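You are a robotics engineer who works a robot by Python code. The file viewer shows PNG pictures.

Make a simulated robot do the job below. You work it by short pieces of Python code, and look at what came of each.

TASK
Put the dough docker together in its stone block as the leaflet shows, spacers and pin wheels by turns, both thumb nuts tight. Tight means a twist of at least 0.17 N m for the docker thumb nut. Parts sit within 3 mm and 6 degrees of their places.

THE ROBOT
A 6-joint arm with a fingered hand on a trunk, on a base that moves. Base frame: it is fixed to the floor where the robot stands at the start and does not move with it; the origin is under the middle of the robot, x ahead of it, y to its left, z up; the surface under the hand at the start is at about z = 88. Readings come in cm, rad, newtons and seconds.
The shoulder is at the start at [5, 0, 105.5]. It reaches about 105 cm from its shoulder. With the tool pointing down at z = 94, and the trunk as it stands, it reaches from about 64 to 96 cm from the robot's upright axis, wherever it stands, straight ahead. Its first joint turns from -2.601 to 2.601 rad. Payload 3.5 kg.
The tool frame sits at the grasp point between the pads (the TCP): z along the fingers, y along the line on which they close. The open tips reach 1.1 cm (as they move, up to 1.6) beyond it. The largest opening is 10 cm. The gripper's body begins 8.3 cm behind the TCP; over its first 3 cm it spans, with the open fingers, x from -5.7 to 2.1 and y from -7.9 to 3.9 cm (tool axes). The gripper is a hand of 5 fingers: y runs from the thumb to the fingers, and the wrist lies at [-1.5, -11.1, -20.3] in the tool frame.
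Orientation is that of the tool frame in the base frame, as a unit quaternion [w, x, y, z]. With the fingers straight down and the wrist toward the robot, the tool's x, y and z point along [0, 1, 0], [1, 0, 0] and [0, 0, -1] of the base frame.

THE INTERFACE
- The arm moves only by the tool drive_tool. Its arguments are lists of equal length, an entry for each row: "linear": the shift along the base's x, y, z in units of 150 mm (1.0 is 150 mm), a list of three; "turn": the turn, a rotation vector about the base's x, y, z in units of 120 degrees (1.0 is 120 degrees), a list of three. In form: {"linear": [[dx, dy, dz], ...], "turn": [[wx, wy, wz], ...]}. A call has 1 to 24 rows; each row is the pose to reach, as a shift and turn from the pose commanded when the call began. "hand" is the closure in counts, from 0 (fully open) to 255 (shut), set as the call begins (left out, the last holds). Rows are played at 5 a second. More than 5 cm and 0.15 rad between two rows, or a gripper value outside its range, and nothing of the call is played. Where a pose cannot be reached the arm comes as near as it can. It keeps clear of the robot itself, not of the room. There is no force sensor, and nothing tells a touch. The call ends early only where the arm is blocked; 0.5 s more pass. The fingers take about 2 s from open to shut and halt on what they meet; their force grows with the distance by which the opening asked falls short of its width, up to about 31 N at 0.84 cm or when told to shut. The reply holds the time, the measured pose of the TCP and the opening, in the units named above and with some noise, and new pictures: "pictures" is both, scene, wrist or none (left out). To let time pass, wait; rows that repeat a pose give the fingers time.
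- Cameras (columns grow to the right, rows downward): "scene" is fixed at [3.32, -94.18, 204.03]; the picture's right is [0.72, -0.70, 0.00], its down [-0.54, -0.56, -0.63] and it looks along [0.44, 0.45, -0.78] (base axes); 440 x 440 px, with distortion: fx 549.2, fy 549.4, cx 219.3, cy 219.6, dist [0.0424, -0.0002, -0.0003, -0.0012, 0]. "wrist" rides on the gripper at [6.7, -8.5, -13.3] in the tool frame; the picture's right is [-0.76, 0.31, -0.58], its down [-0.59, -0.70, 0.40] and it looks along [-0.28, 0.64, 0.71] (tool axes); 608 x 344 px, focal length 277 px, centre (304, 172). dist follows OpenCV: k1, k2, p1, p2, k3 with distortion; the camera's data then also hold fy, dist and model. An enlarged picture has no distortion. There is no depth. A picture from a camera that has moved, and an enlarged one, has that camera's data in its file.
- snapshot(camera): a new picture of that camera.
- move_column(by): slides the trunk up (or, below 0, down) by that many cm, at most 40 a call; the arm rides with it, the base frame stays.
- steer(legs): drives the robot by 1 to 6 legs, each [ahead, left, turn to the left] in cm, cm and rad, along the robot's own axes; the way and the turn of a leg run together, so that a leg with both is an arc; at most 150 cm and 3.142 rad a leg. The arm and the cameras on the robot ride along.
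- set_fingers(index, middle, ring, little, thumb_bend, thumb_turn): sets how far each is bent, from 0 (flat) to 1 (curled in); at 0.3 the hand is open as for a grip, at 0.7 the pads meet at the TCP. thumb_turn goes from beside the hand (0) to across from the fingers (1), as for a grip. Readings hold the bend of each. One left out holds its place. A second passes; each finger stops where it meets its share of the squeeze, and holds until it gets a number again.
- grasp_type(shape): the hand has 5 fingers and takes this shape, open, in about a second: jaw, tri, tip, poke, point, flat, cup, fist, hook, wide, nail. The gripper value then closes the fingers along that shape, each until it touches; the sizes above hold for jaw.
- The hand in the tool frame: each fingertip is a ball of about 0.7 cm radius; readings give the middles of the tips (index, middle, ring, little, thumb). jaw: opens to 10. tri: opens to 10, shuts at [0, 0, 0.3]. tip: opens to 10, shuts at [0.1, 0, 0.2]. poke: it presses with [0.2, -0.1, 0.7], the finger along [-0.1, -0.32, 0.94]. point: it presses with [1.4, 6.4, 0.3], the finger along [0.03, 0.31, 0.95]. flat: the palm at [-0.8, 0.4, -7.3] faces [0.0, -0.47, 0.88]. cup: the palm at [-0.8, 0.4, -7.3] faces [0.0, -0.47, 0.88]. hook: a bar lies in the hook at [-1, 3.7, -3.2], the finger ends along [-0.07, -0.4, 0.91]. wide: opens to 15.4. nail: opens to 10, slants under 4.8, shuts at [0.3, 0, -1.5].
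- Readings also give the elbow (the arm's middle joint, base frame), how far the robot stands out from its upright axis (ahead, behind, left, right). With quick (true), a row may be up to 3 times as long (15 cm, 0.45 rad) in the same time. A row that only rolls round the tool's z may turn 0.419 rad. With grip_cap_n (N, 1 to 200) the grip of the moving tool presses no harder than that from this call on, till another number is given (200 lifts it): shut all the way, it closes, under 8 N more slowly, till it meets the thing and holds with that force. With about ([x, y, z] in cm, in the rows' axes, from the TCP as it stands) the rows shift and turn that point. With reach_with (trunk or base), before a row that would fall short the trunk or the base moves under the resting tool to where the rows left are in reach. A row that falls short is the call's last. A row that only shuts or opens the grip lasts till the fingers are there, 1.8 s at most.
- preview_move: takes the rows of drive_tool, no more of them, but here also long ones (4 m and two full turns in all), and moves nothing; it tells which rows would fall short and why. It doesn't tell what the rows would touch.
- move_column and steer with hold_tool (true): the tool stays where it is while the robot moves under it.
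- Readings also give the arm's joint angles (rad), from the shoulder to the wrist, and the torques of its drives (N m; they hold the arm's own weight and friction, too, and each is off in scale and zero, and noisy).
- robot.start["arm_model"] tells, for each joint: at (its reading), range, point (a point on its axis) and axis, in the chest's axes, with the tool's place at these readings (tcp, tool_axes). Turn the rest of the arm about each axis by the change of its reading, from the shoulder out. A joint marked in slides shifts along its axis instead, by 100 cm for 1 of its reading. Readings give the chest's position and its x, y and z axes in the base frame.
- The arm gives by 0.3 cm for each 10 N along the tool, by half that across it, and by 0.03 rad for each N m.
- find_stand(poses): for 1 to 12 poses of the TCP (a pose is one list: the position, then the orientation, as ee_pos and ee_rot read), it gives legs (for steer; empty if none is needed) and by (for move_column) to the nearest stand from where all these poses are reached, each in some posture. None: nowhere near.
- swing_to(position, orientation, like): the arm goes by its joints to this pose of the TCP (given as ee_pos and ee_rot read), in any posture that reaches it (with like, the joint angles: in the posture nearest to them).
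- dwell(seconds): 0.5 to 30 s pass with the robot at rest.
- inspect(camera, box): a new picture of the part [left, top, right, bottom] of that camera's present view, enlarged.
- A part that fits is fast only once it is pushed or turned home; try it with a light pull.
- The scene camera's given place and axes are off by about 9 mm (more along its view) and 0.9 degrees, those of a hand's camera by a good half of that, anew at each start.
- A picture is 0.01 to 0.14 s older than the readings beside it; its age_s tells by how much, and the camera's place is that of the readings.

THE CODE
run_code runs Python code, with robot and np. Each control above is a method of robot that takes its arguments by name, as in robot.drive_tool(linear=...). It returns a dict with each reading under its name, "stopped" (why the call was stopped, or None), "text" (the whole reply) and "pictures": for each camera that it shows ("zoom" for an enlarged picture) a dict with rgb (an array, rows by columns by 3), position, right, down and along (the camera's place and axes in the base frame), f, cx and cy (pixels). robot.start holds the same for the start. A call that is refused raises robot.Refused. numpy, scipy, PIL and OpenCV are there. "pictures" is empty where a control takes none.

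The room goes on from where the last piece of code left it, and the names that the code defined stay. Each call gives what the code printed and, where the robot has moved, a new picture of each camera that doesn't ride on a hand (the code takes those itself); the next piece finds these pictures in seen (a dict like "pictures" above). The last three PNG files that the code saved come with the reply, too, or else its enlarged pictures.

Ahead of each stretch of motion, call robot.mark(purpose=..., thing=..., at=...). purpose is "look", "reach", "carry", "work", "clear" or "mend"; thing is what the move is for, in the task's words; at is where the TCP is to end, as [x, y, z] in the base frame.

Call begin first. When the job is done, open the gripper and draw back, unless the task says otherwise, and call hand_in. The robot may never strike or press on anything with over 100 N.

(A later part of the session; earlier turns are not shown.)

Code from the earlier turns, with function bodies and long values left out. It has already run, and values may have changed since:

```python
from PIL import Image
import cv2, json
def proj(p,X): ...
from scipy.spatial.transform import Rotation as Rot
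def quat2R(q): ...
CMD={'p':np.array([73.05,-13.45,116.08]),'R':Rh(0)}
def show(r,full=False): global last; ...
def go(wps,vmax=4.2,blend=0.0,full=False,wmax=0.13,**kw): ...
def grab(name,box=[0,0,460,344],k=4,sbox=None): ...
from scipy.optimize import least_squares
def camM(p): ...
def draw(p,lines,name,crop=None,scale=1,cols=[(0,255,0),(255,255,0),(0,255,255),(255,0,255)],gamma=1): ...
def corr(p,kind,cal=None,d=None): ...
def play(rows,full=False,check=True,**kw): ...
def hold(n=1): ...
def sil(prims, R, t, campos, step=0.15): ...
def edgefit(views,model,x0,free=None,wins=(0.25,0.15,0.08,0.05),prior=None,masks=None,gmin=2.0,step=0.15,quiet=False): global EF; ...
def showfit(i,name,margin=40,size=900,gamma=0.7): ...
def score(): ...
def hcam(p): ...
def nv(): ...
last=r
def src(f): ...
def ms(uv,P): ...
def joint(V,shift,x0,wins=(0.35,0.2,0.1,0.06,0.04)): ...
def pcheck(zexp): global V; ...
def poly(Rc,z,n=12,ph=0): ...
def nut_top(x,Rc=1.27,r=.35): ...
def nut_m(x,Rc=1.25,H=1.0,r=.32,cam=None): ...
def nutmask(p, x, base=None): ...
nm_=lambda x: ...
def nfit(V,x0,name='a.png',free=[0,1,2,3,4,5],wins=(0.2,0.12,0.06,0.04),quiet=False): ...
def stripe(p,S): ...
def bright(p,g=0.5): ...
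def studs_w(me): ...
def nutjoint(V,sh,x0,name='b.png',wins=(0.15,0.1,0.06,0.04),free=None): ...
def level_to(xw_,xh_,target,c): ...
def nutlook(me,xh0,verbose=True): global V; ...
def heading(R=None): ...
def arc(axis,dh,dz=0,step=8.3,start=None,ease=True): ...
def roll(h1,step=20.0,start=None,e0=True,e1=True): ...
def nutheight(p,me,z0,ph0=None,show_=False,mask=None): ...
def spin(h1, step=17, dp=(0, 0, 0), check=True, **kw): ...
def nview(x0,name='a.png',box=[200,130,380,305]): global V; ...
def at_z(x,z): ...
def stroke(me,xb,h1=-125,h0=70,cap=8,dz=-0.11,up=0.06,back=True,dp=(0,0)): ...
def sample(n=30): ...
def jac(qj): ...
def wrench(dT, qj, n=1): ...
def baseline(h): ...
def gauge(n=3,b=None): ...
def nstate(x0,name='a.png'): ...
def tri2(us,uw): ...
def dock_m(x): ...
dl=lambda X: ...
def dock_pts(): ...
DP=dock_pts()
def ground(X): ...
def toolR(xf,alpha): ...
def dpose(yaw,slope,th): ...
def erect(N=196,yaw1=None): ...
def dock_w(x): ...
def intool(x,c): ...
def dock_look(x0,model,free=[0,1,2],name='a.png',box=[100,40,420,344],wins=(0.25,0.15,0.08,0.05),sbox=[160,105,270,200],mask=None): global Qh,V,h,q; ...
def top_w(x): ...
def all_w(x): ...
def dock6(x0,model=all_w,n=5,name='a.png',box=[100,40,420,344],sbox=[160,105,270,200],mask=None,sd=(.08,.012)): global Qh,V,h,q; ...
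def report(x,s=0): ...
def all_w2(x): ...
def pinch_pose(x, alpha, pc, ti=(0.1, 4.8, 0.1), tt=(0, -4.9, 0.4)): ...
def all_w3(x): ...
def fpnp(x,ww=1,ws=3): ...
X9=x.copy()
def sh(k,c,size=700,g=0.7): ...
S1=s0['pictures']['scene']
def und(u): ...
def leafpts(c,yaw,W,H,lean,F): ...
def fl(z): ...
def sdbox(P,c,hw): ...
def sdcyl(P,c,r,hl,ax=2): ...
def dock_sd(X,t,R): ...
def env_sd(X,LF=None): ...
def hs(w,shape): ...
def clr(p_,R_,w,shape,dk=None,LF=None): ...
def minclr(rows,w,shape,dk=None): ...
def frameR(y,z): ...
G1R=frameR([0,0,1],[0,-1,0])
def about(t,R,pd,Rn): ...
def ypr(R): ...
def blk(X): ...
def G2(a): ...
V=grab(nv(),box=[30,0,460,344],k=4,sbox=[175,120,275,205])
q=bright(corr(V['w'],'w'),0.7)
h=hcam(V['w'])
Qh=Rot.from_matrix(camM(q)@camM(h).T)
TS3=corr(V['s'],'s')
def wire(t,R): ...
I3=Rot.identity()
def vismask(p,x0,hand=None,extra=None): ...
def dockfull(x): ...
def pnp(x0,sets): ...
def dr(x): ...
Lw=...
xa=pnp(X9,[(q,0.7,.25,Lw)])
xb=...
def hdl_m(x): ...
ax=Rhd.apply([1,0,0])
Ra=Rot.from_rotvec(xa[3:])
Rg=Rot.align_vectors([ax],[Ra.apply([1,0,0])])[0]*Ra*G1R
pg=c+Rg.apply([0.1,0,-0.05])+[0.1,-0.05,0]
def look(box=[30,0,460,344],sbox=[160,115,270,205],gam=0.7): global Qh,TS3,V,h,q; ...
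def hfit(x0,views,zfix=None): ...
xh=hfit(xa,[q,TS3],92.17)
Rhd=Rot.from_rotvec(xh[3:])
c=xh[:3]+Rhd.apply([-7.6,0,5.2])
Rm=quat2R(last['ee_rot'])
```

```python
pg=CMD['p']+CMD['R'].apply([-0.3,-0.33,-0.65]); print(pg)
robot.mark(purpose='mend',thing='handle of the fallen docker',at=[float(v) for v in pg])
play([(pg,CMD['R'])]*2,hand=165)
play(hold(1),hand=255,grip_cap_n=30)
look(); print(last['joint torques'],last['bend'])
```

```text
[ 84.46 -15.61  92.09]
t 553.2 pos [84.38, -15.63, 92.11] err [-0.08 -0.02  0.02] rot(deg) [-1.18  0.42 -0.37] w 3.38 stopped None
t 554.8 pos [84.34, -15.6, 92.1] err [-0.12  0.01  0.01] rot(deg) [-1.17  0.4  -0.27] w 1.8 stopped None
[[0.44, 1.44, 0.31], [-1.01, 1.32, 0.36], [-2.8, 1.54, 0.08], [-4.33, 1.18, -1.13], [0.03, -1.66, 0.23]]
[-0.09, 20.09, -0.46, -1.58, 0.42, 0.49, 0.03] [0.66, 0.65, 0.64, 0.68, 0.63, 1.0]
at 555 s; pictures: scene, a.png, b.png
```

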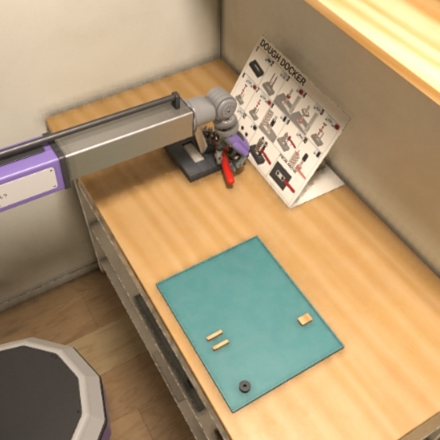

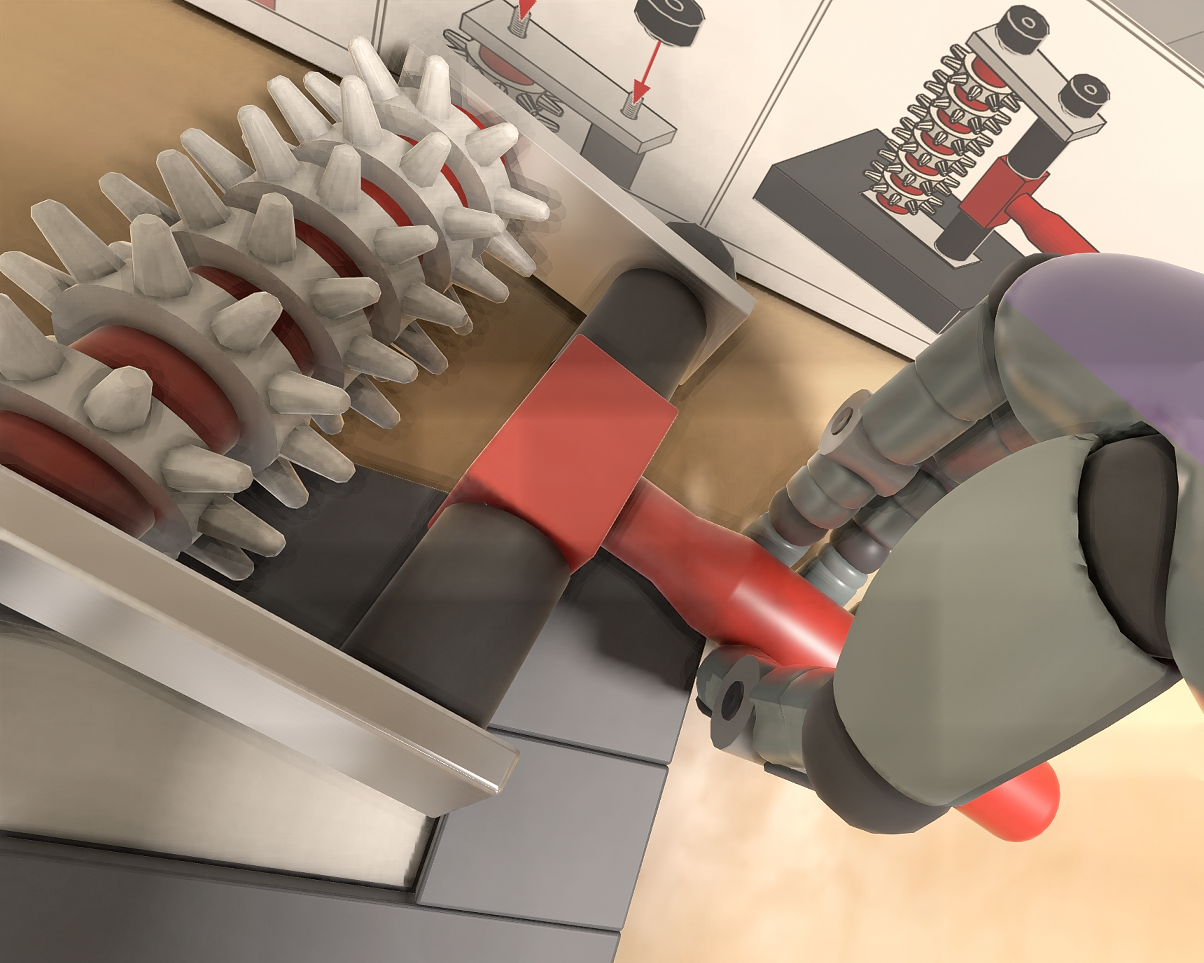

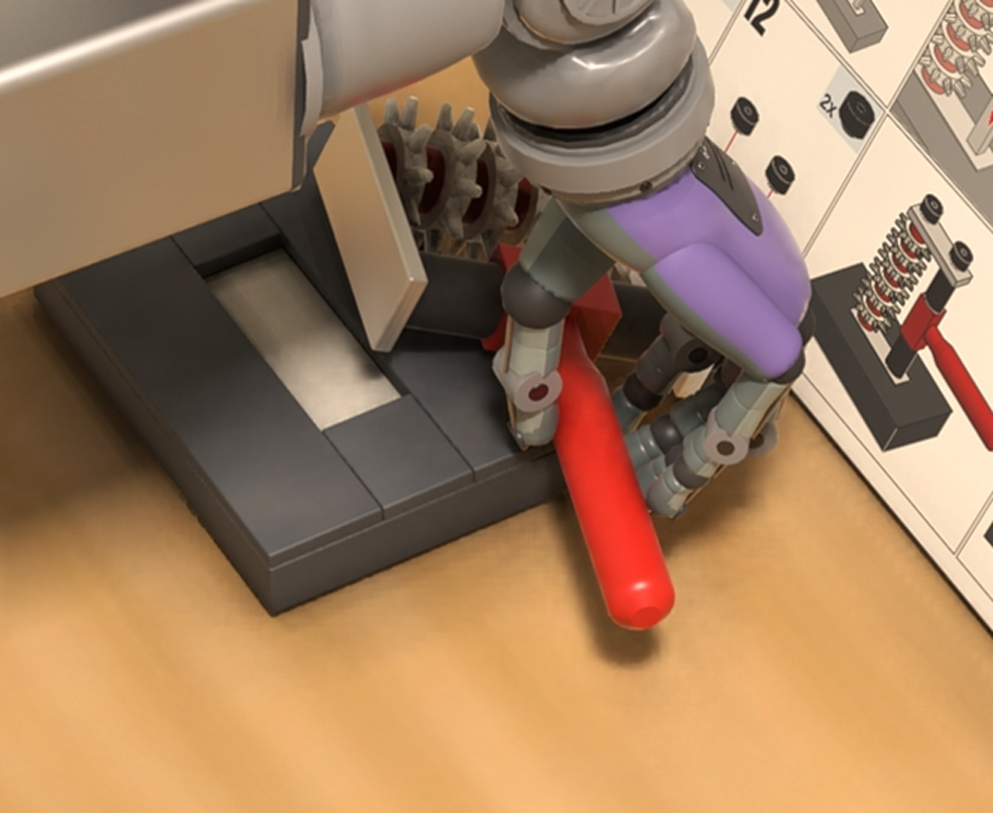

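```python
XDK=np.r_[84.2,-6.3,94.42,dpose(59.2,1.2,-24.3).as_rotvec()]; RDK=Rot.from_rotvec(XDK[3:]); G1p=RDK.inv().apply(CMD['p']-XDK[:3]); G1R=RDK.inv()*CMD['R']; print(G1p)
PIV=[2.7,-2.61,2.8]
def hp(t,R,Gp=None,GR=None): return t+R.apply(G1p if Gp is None else Gp),R*(G1R if GR is None else GR)
tA,RA=about(XDK[:3],RDK,PIV,dpose(59.2,1.2,-10)); tA+=[-0.1,0.05,0]
robot.mark(purpose='mend',thing='fallen docker: roll it level on the block',at=[float(v) for v in hp(tA,RA)[0]])
go([hp(tA,RA)],vmax=0.6,wmax=0.05)
look(); print(last['joint torques'],last['bend']); draw(q,wire(tA,RA),'a.png',scale=0.7); draw(TS3,wire(tA,RA),'b.png',scale=1.5)
```

```text
[-7.91  0.08  5.43]
t 556.4 pos [83.81, -15.37, 92.86] err [-0.15 -0.03 -0.06] rot(deg) [-0.95  0.29 -0.7 ] w 0.33 stopped None
[[0.71, 0.58, 0.18], [-1.08, -0.18, -0.13], [-2.67, 0.65, -0.2], [-4.2, 1.03, -1.22], [0.17, 0.05, -0.41]]
[-1.42, 18.87, -0.42, -3.35, 0.55, 0.25, -0.22] [0.71, 0.74, 0.71, 0.7, 0.74, 1.0]
at 560 s; pictures: scene, a.png, b.png
```

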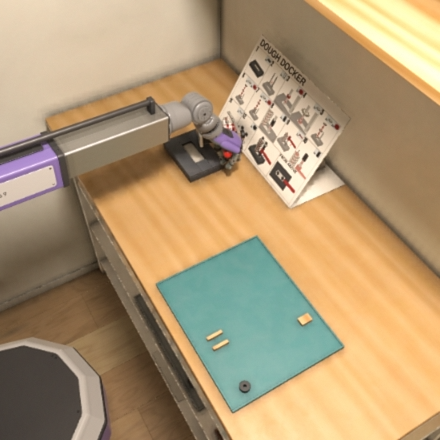

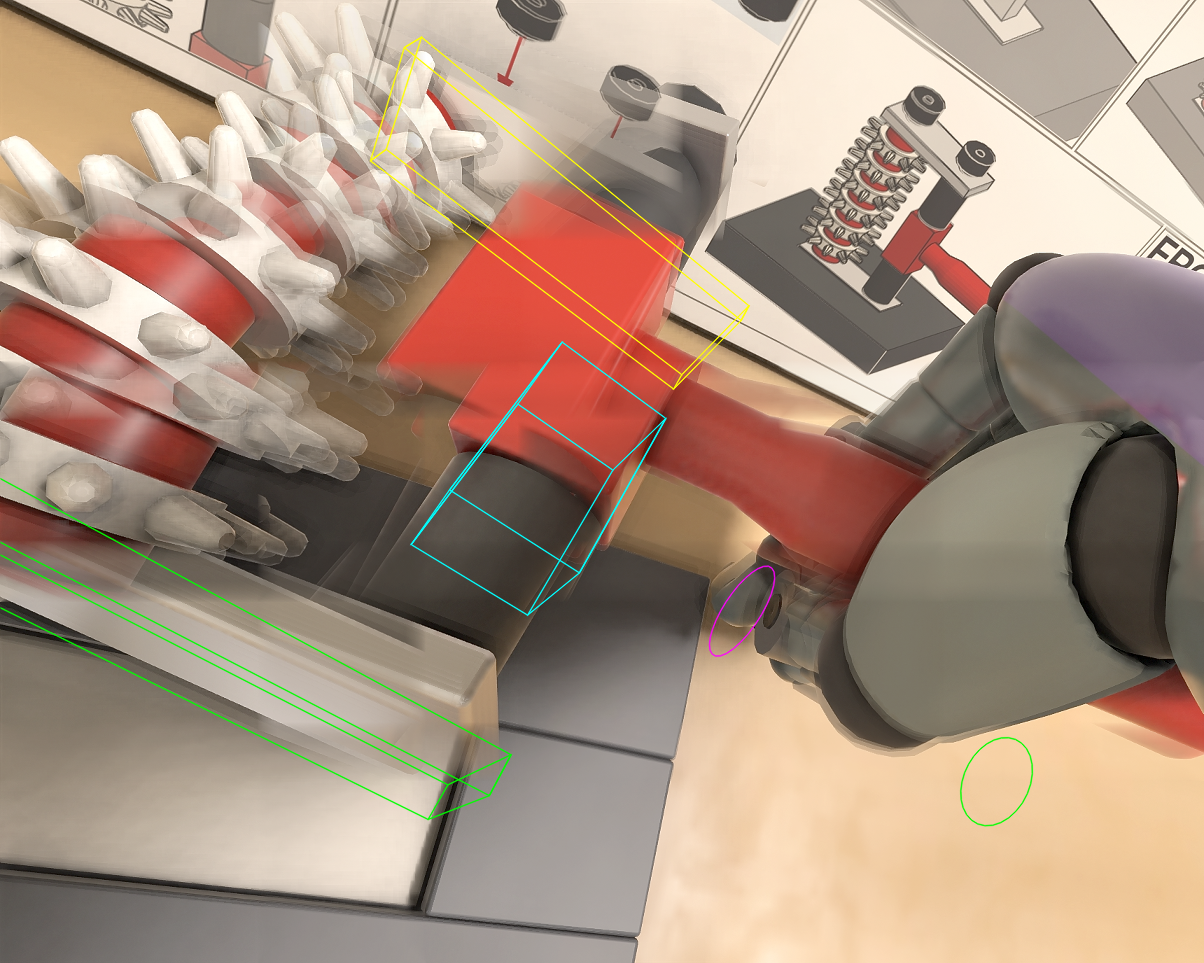

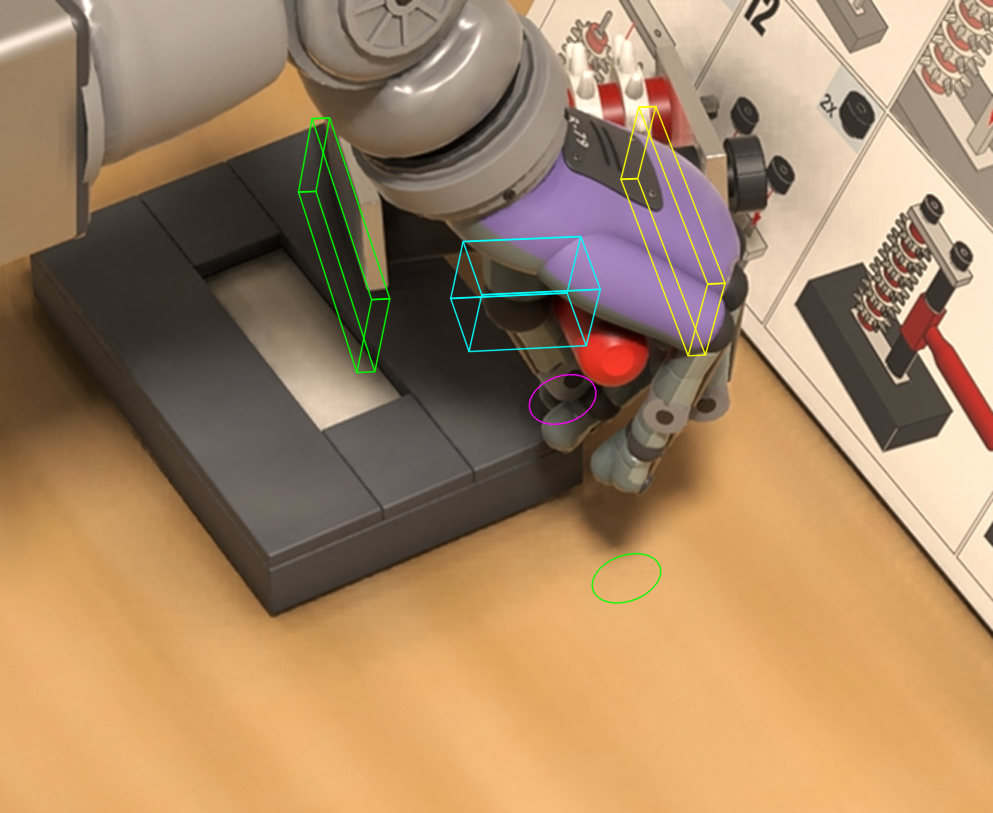

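```python
show(robot.dwell(seconds=0.5))
look(box=[0,0,608,344],sbox=[160,100,300,215]); print(last['joint torques'],last['bend'])
draw(q,[],'a.png',scale=0.55); draw(TS3,[],'b.png',scale=1.3)
```

```text
t 560.2 pos [83.94, -15.28, 92.82] err [-0.02  0.06 -0.1 ] rot(deg) [-0.95  0.29 -0.7 ] w 0.0 stopped None
[[0.5, -0.24, -0.11], [-1.04, -0.5, 0.19], [-2.8, 0.61, -0.17], [-4.31, 0.61, -1.22], [-0.25, 1.06, -0.32]]
[0.29, 19.79, -0.56, -4.53, 0.17, 0.29, -0.15] [0.74, 0.74, 0.71, 0.71, 0.7, 1.0]
at 560 s; pictures: scene, a.png, b.png
```

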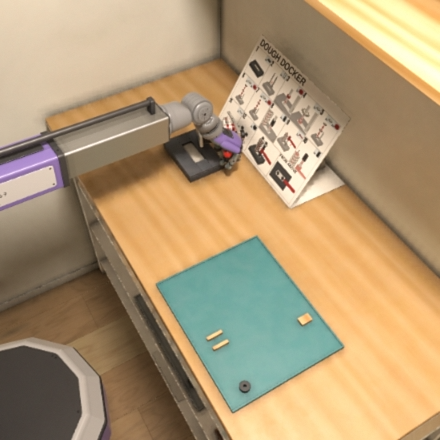

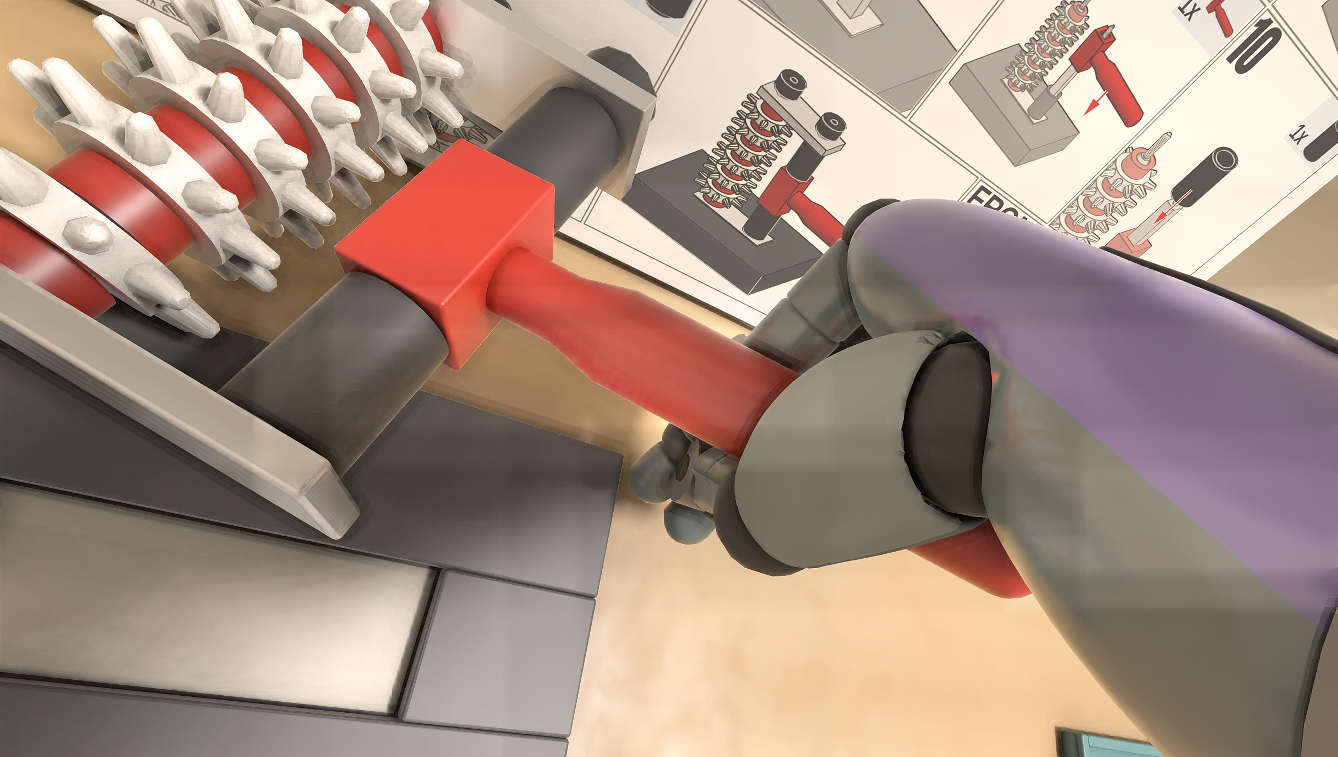

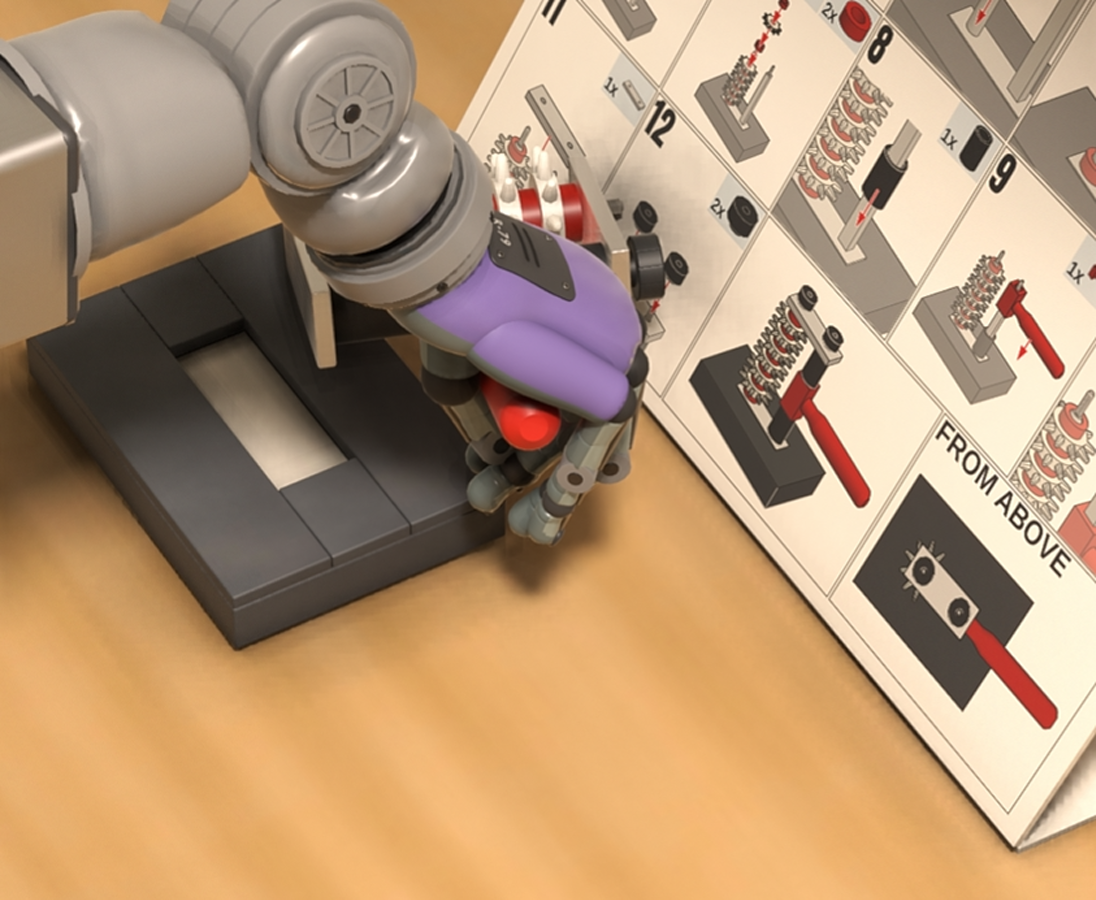

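```python
Lw=[((-4.3,1.6,0),(329,459)),((-4.3,1.6,-.6),(302,499)),((-4.3,-1.6,0),(360,512)),((-4.3,-1.6,-.6),(338,539)),((-4.3,1.6,11.3),(655,95)),((-4.3,1.6,10.7),(647,112)),((-4.3,-1.6,10.7),(624,198)),
((-1.45,1.25,7.3),(464,139)),((-3.95,1.25,7.3),(555,185)),((-3.95,1.25,3.3),(444,306)),((-1.45,1.25,3.3),(335,247)),((-3.95,-1.25,3.3),(456,368)),((-3.95,-1.25,7.3),(552,261))]
Ls=[((-4.3,1.6,-.6),(311,293)),((-4.3,1.6,0),(329,291)),((-4.3,-1.6,-.6),(319,367)),((-4.3,-1.6,0),(336,364)),((-4.3,1.6,10.7),(613,252)),((-4.3,1.6,11.3),(629,250)),((4.3,1.6,11.3),(574,158)),((-16.6,0,5.3),(534,430))]
xa=pnp(XDK,[(q,0.55,.25,Lw)]); dr(xa)
xa=pnp(xa,[(q,0.55,.25,Lw),(TS3,1.3,.7,Ls)]); dr(xa)
def state(x):
    R=Rot.from_rotvec(x[3:]); X=x[:3]+R.apply(DP); o=env_sd(X)
    for k,v in o.items():
        i=v.argmin(); print(k,round(v[i],2),'at',DP[i].round(1))
    Rm=quat2R(last['ee_rot'])
    print('handle in tool',[Rm.inv().apply(x[:3]+R.apply([x_,0,5.3])-last['ee_pos']).round(2) for x_ in(-7,-13)],'axes in tool',(Rm.inv()*R).as_matrix().T.round(2).tolist())
state(xa); draw(q,wire(xa[:3],Rot.from_rotvec(xa[3:])),'a.png',scale=0.55); draw(TS3,wire(xa[:3],Rot.from_rotvec(xa[3:])),'b.png',scale=1.3)
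for i in range(3):
    r_=robot.dwell(seconds=0.5); print(r_['joint torques'],r_['fingertips'])
```

```text
rms 1.74 max 3.8
[85.63 -4.26 93.93] yaw,slope,th [ 55.1 -17.    0.9] handle [ 85.74 -13.18  96.22] top [ 94.67 -10.52  94.09]
rms 2.73 max 12.8
[85.56 -4.26 93.98] yaw,slope,th [ 55.2 -17.9   0.5] handle [ 85.71 -13.15  96.35] top [ 94.61 -10.51  94.06]
table 2.49 at [ 3.5 -2.5  1.2]
block -0.37 at [ 3.  -2.6  1.2]
leaf 0.43 at [ 4.3 -1.6 11.3]
handle in tool [array([ 3.39, -0.04, -3.31]), array([-2.27, -0.68, -5.21])] axes in tool [[0.94, 0.11, 0.32], [0.33, -0.15, -0.93], [-0.05, 0.98, -0.18]]
[-0.11, 19.06, -0.32, -3.21, 0.32, 0.52, -0.17] [[0.53, -0.36, -0.23], [-1.04, -0.5, 0.19], [-2.79, 0.71, 0.04], [-4.35, 0.49, -1.22], [-0.19, 1.1, -0.37]]
[-0.35, 19.11, 0.07, -3.01, 0.36, 0.59, -0.12] [[0.62, -0.27, -0.22], [-1.08, -0.51, 0.04], [-2.67, 0.56, -0.08], [-4.32, 0.36, -1.31], [-0.09, 0.93, -0.27]]
[-0.37, 19.89, -0.43, -2.57, 0.22, 0.47, -0.09] [[0.62, -0.27, -0.22], [-1.06, -0.63, 0.2], [-2.7, 0.41, 0.04], [-4.2, 0.31, -1.31], [-0.09, 0.93, -0.27]]
at 562 s; pictures: scene, a.png, b.png
```

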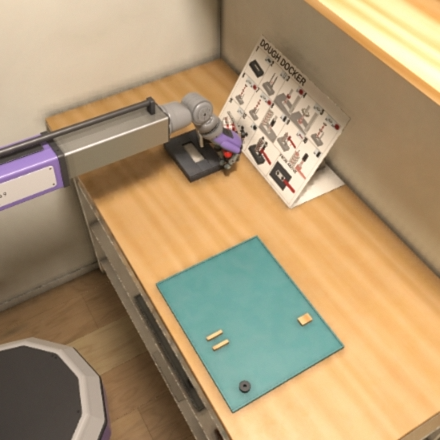

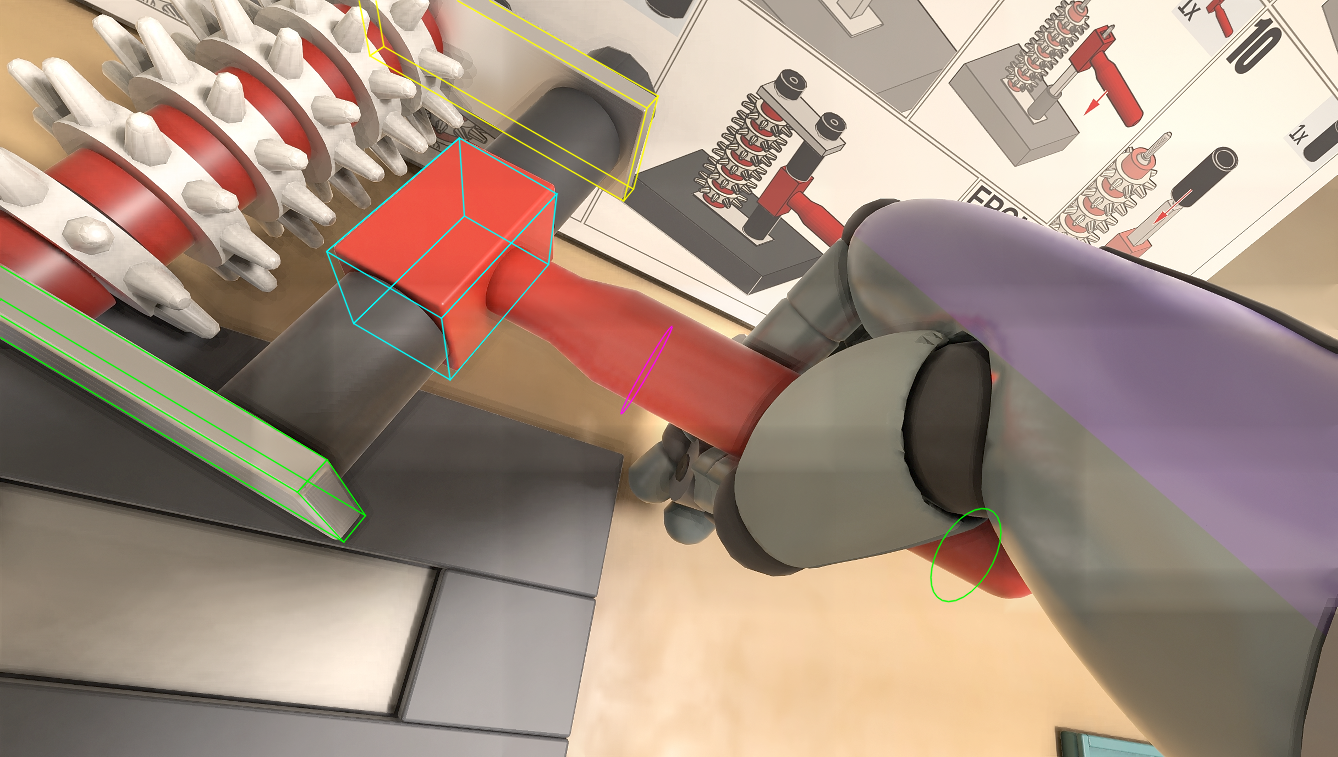

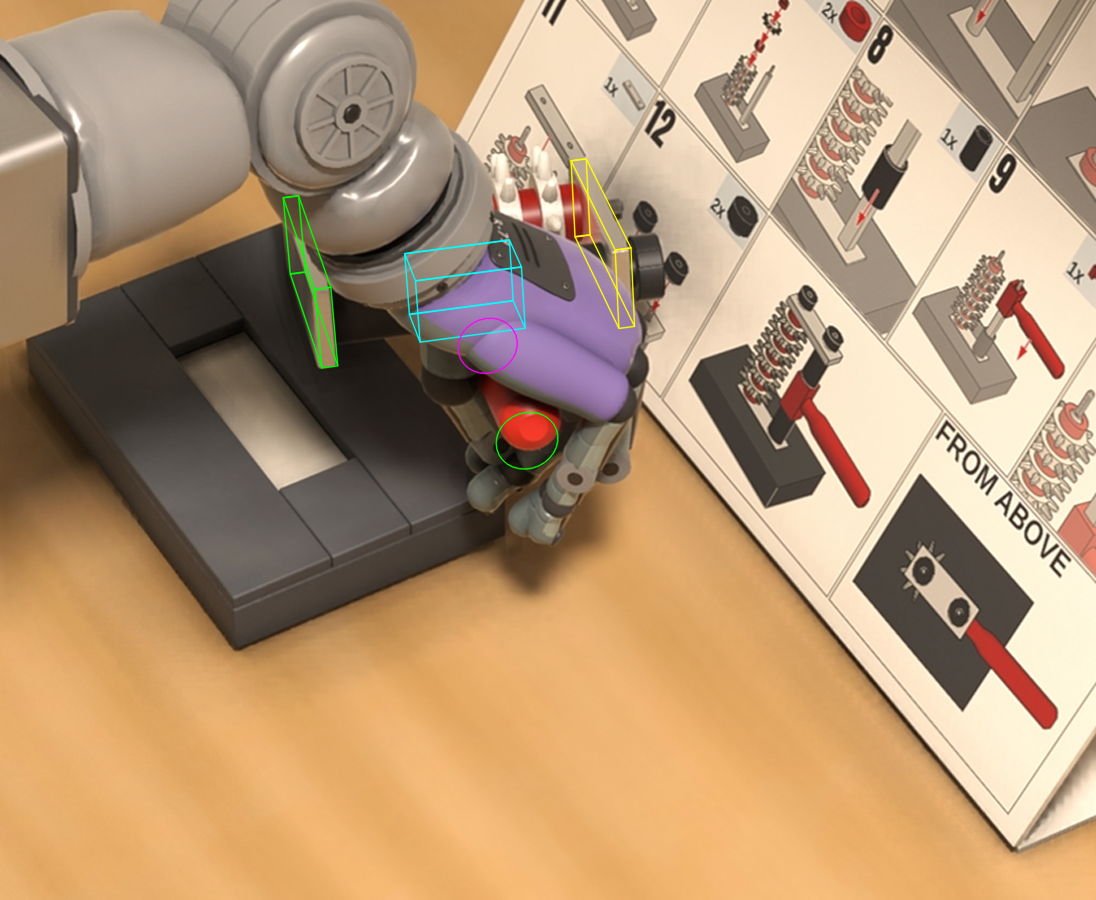

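```python
XDK=xa.copy()
robot.mark(purpose='mend',thing='handle of the fallen docker: wrap the fingers round it',at=[float(v) for v in CMD['p']])
r_=robot.set_fingers(ring=1.0,little=1.0); show(r_,True)
look(box=[30,0,560,344],sbox=[170,105,270,195]); draw(q,wire(XDK[:3],Rot.from_rotvec(XDK[3:])),'a.png',scale=0.55); draw(TS3,[],'b.png',scale=1.8)
```

```text
t 563.2 pos [83.92, -15.29, 92.83] err [-0.04  0.05 -0.09] rot(deg) [-1.04  0.23 -0.7 ] w 0.05 stopped None
clock: 563.2
ee_pos: [83.92, -15.29, 92.83]
ee_rot: [-0.079, 0.87, 0.486, -0.031]
gripper_width: 0.05
shape: fingers
bend: [0.75, 0.75, 0.87, 0.75, 0.7, 1.0]
fingertips: [[0.62, -0.27, -0.22], [-1.06, -0.63, 0.2], [-2.24, -2.22, -2.37], [-3.85, -0.06, -1.39], [-0.09, 0.93, -0.27]]
joint angles: [0.183, 1.489, 0.0, 0.248, -0.169, -1.038, 0.429]
joint torques: [0.06, 19.05, -0.8, -2.58, 0.27, 0.58, -0.09]
elbow: [66.69, -11.3, 115.54]
trunk travel left (down, up): [-70.5, 0.5]
robot x, y, heading: [0.25, 0.12, -0.002]
stands out: [89.2, 31.0, 31.0, 31.0]
chest position: [0.12, 0.07, 120.67]
chest axes: [[1.0, 0.0, -0.0011], [0.0, 1.0, -0.0003], [0.0011, 0.0003, 1.0]]
[[0.62, -0.27, -0.22], [-1.06, -0.63, 0.2], [-2.24, -2.22, -2.37], [-3.85, -0.06, -1.39], [-0.09, 0.93, -0.27]]
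at 563 s; pictures: scene, a.png, b.png
```

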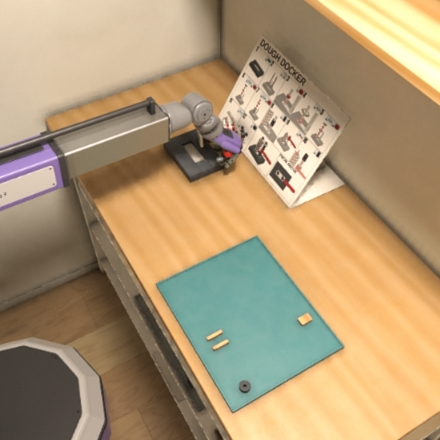

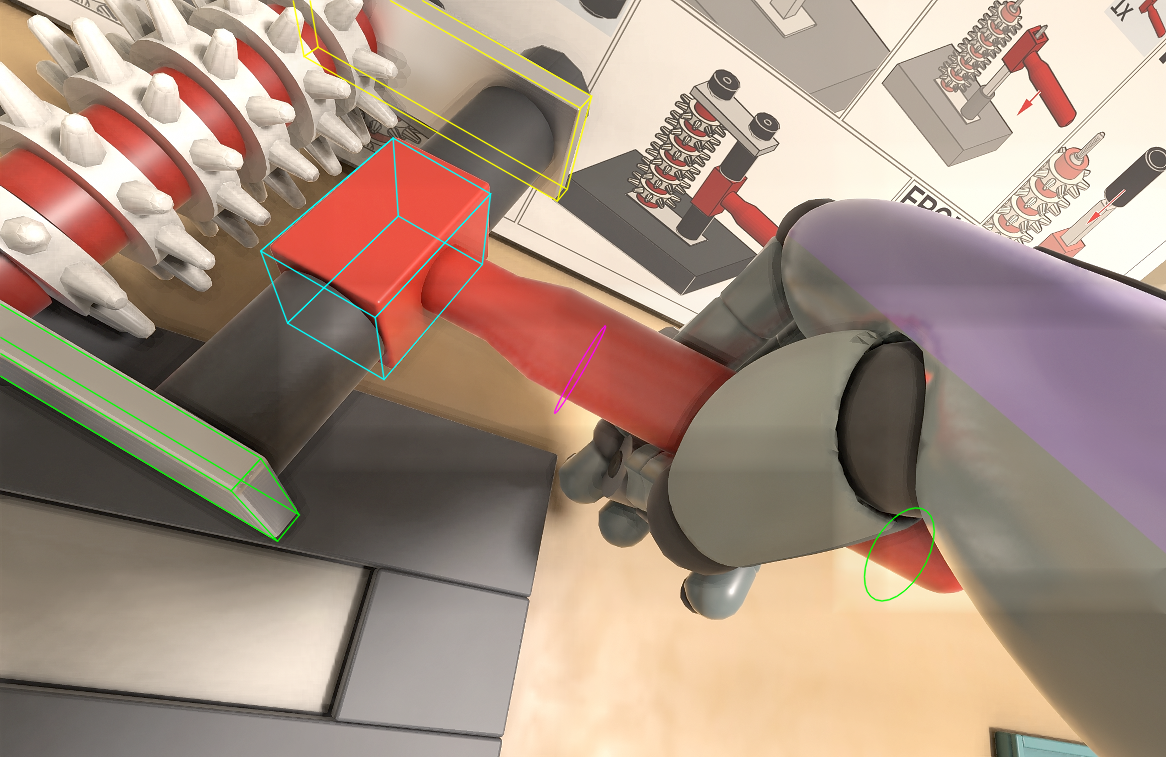

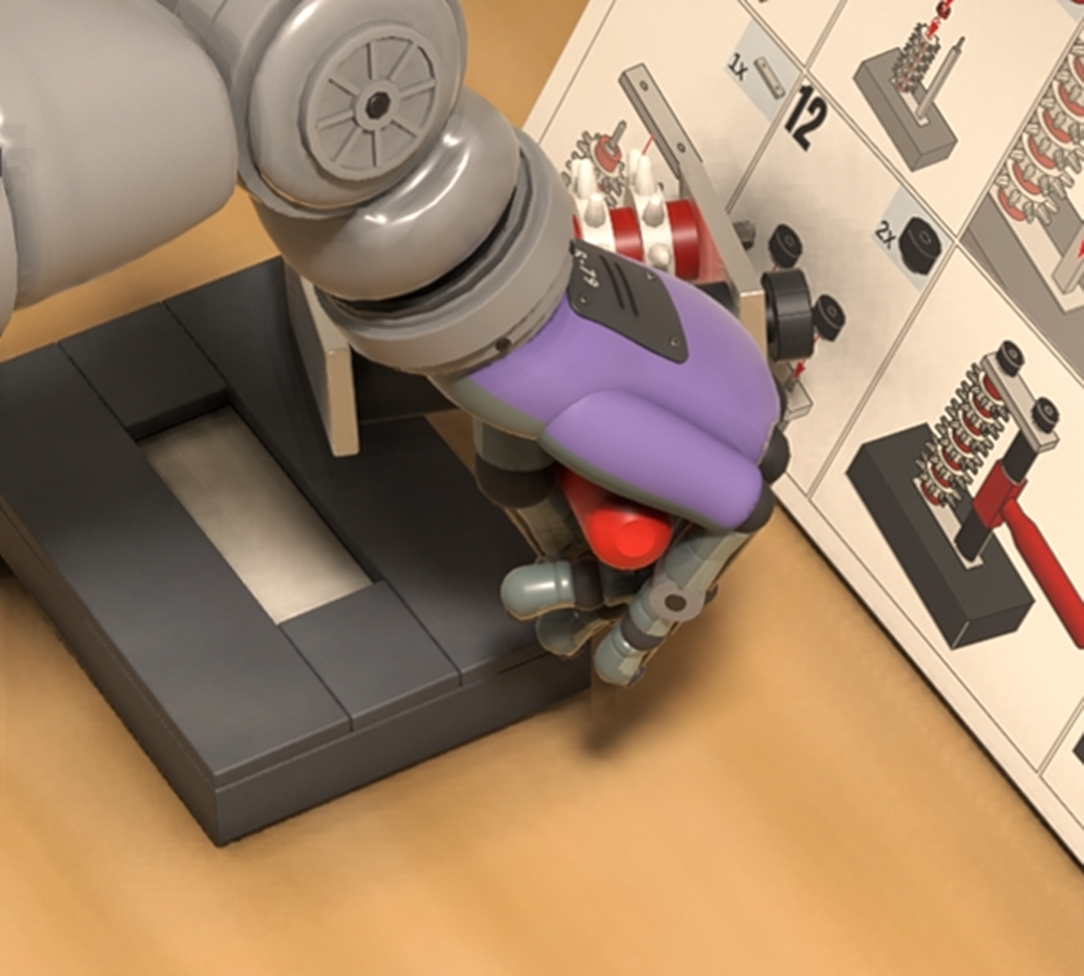

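```python
r_=robot.dwell(seconds=1.0); show(r_); print(r_['bend'],r_['fingertips'],r_['joint torques'])
look(box=[30,0,560,344],sbox=[170,105,270,195]); draw(q,wire(XDK[:3],Rot.from_rotvec(XDK[3:])),'a.png',scale=0.55); draw(TS3,[],'b.png',scale=1.8)
S2=robot.snapshot(camera='scene')['pictures']['scene']
a=cv2.resize(S1['rgb'][20:220,200:370],None,fx=4,fy=4,interpolation=cv2.INTER_CUBIC); b=cv2.resize(S2['rgb'][20:220,200:370],None,fx=4,fy=4,interpolation=cv2.INTER_CUBIC)
Image.fromarray(np.hstack([a,b])).save('c.png')
```

```text
t 564.4 pos [83.92, -15.29, 92.83] err [-0.04  0.05 -0.09] rot(deg) [-1.04  0.23 -0.7 ] w 0.05 stopped None
[0.75, 0.75, 0.97, 0.75, 0.7, 1.0] [[0.62, -0.27, -0.22], [-1.06, -0.63, 0.2], [-2.32, -2.49, -4.39], [-3.85, -0.06, -1.39], [-0.09, 0.93, -0.27]] [-0.3, 19.44, 0.15, -2.62, 0.2, 0.47, -0.07]
[[0.62, -0.27, -0.22], [-1.06, -0.63, 0.2], [-2.32, -2.49, -4.39], [-3.85, -0.06, -1.39], [-0.09, 0.93, -0.27]]
at 564 s; pictures: scene, a.png, b.png, c.png
```

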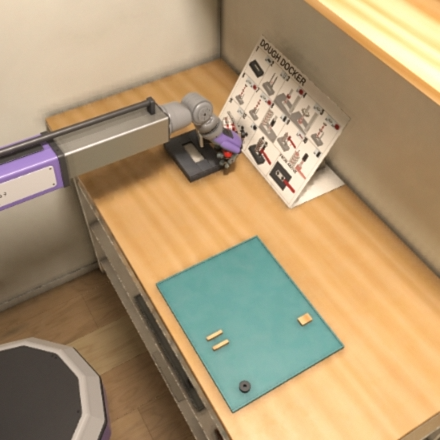

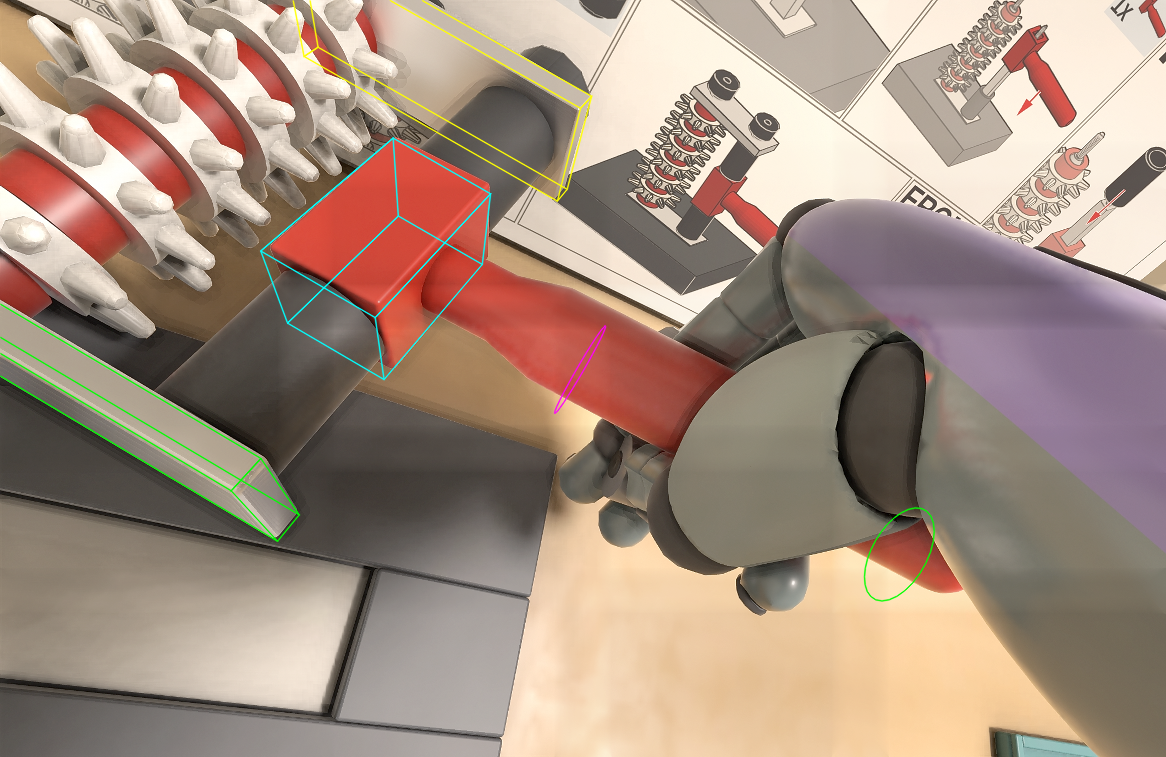

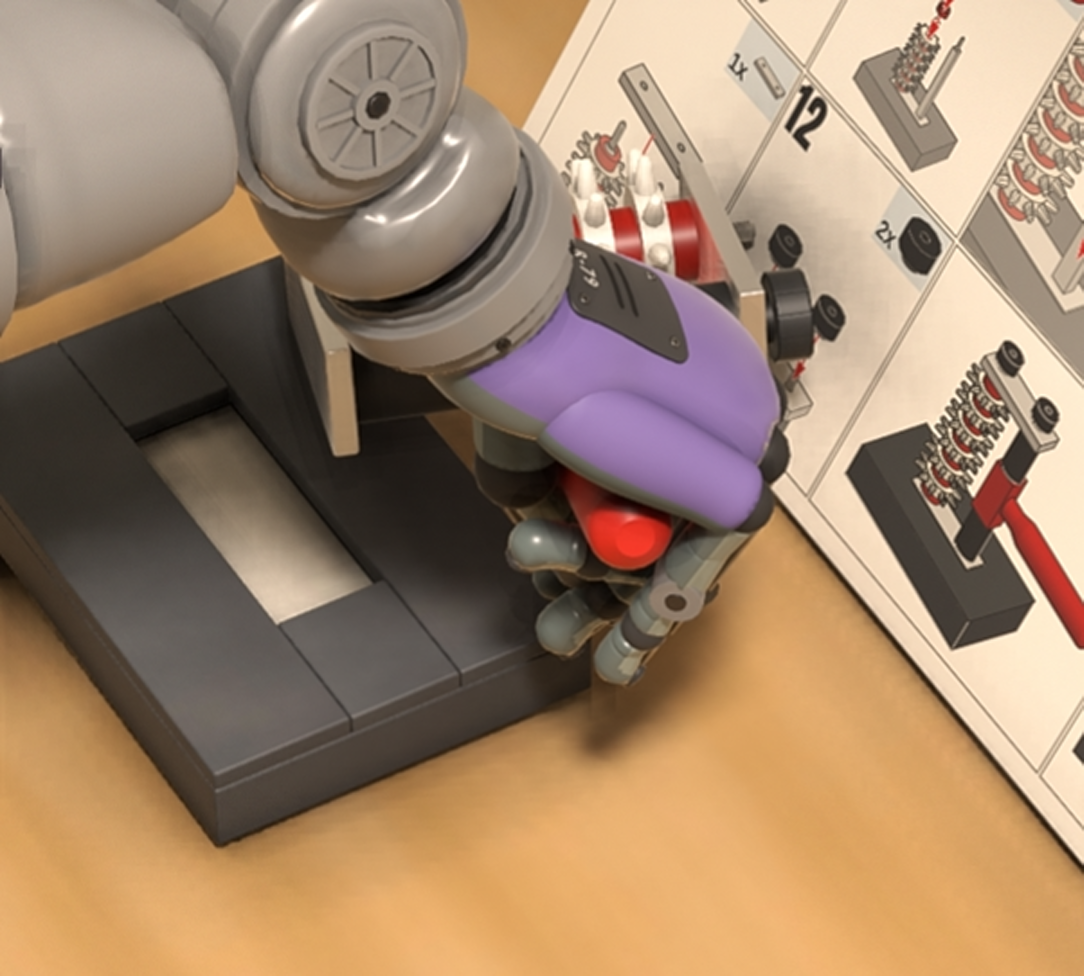

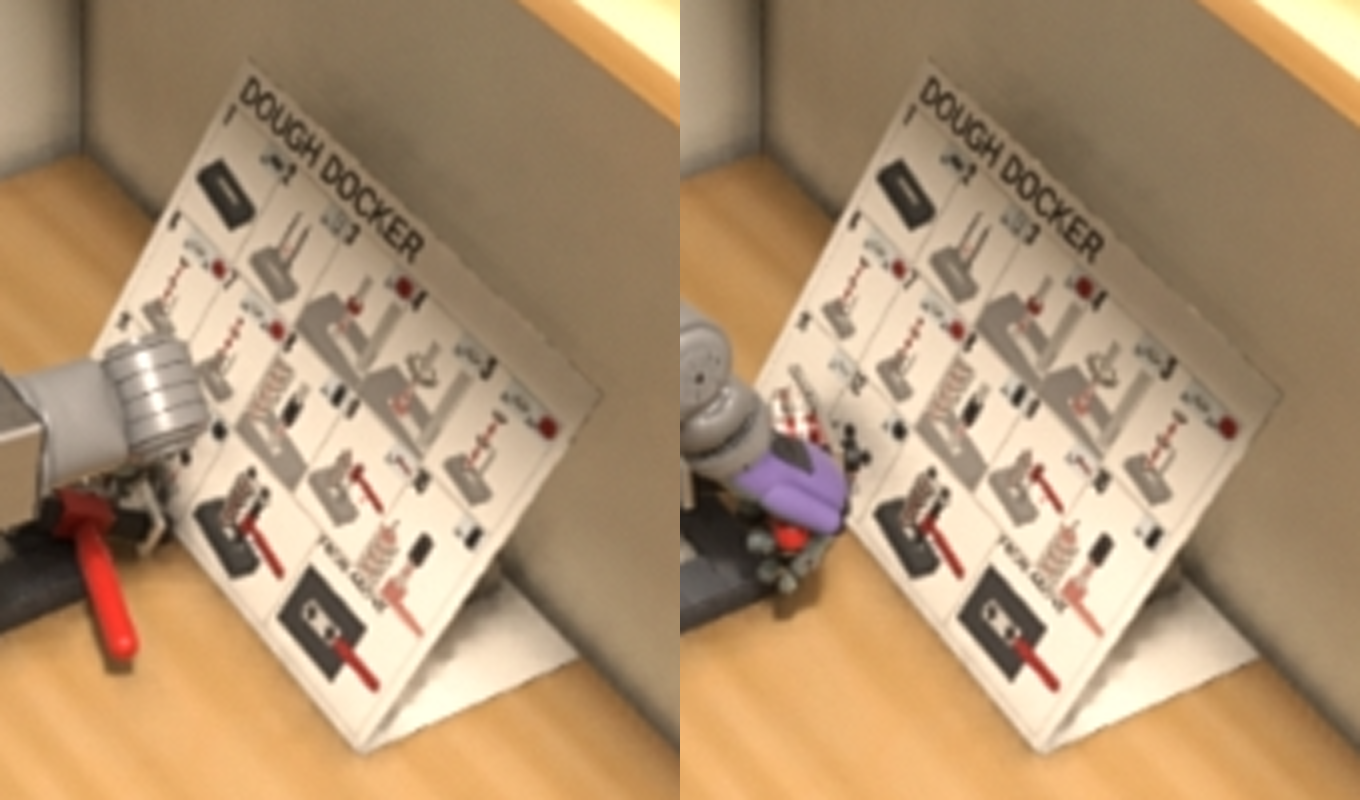

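```python
r_=robot.set_fingers(index=1.0,middle=1.0); print(r_['bend'])
r_=robot.dwell(seconds=1.2); show(r_); print(r_['bend'],r_['fingertips'],r_['joint torques'])
look(box=[30,0,560,344],sbox=[170,105,270,195]); draw(q,wire(XDK[:3],Rot.from_rotvec(XDK[3:])),'a.png',scale=0.55); draw(TS3,[],'b.png',scale=1.8)
```

```text
[0.78, 0.78, 1.0, 0.75, 0.7, 1.0]
t 567.0 pos [83.91, -15.3, 92.82] err [-0.05  0.04 -0.1 ] rot(deg) [-1.19  0.51 -0.26] w 0.88 stopped None
[0.82, 0.88, 1.0, 0.75, 0.81, 1.0] [[0.49, -0.84, -1.3], [-1.02, -1.79, -2.18], [-2.24, -2.29, -5.05], [-3.85, -0.06, -1.39], [0.1, 1.42, -0.48]] [0.11, 19.84, 0.11, -2.05, 0.22, 0.76, 0.14]
[[0.49, -0.84, -1.3], [-1.02, -1.79, -2.18], [-2.24, -2.29, -5.05], [-3.85, -0.06, -1.39], [0.1, 1.42, -0.48]]
at 567 s; pictures: scene, a.png, b.png
```

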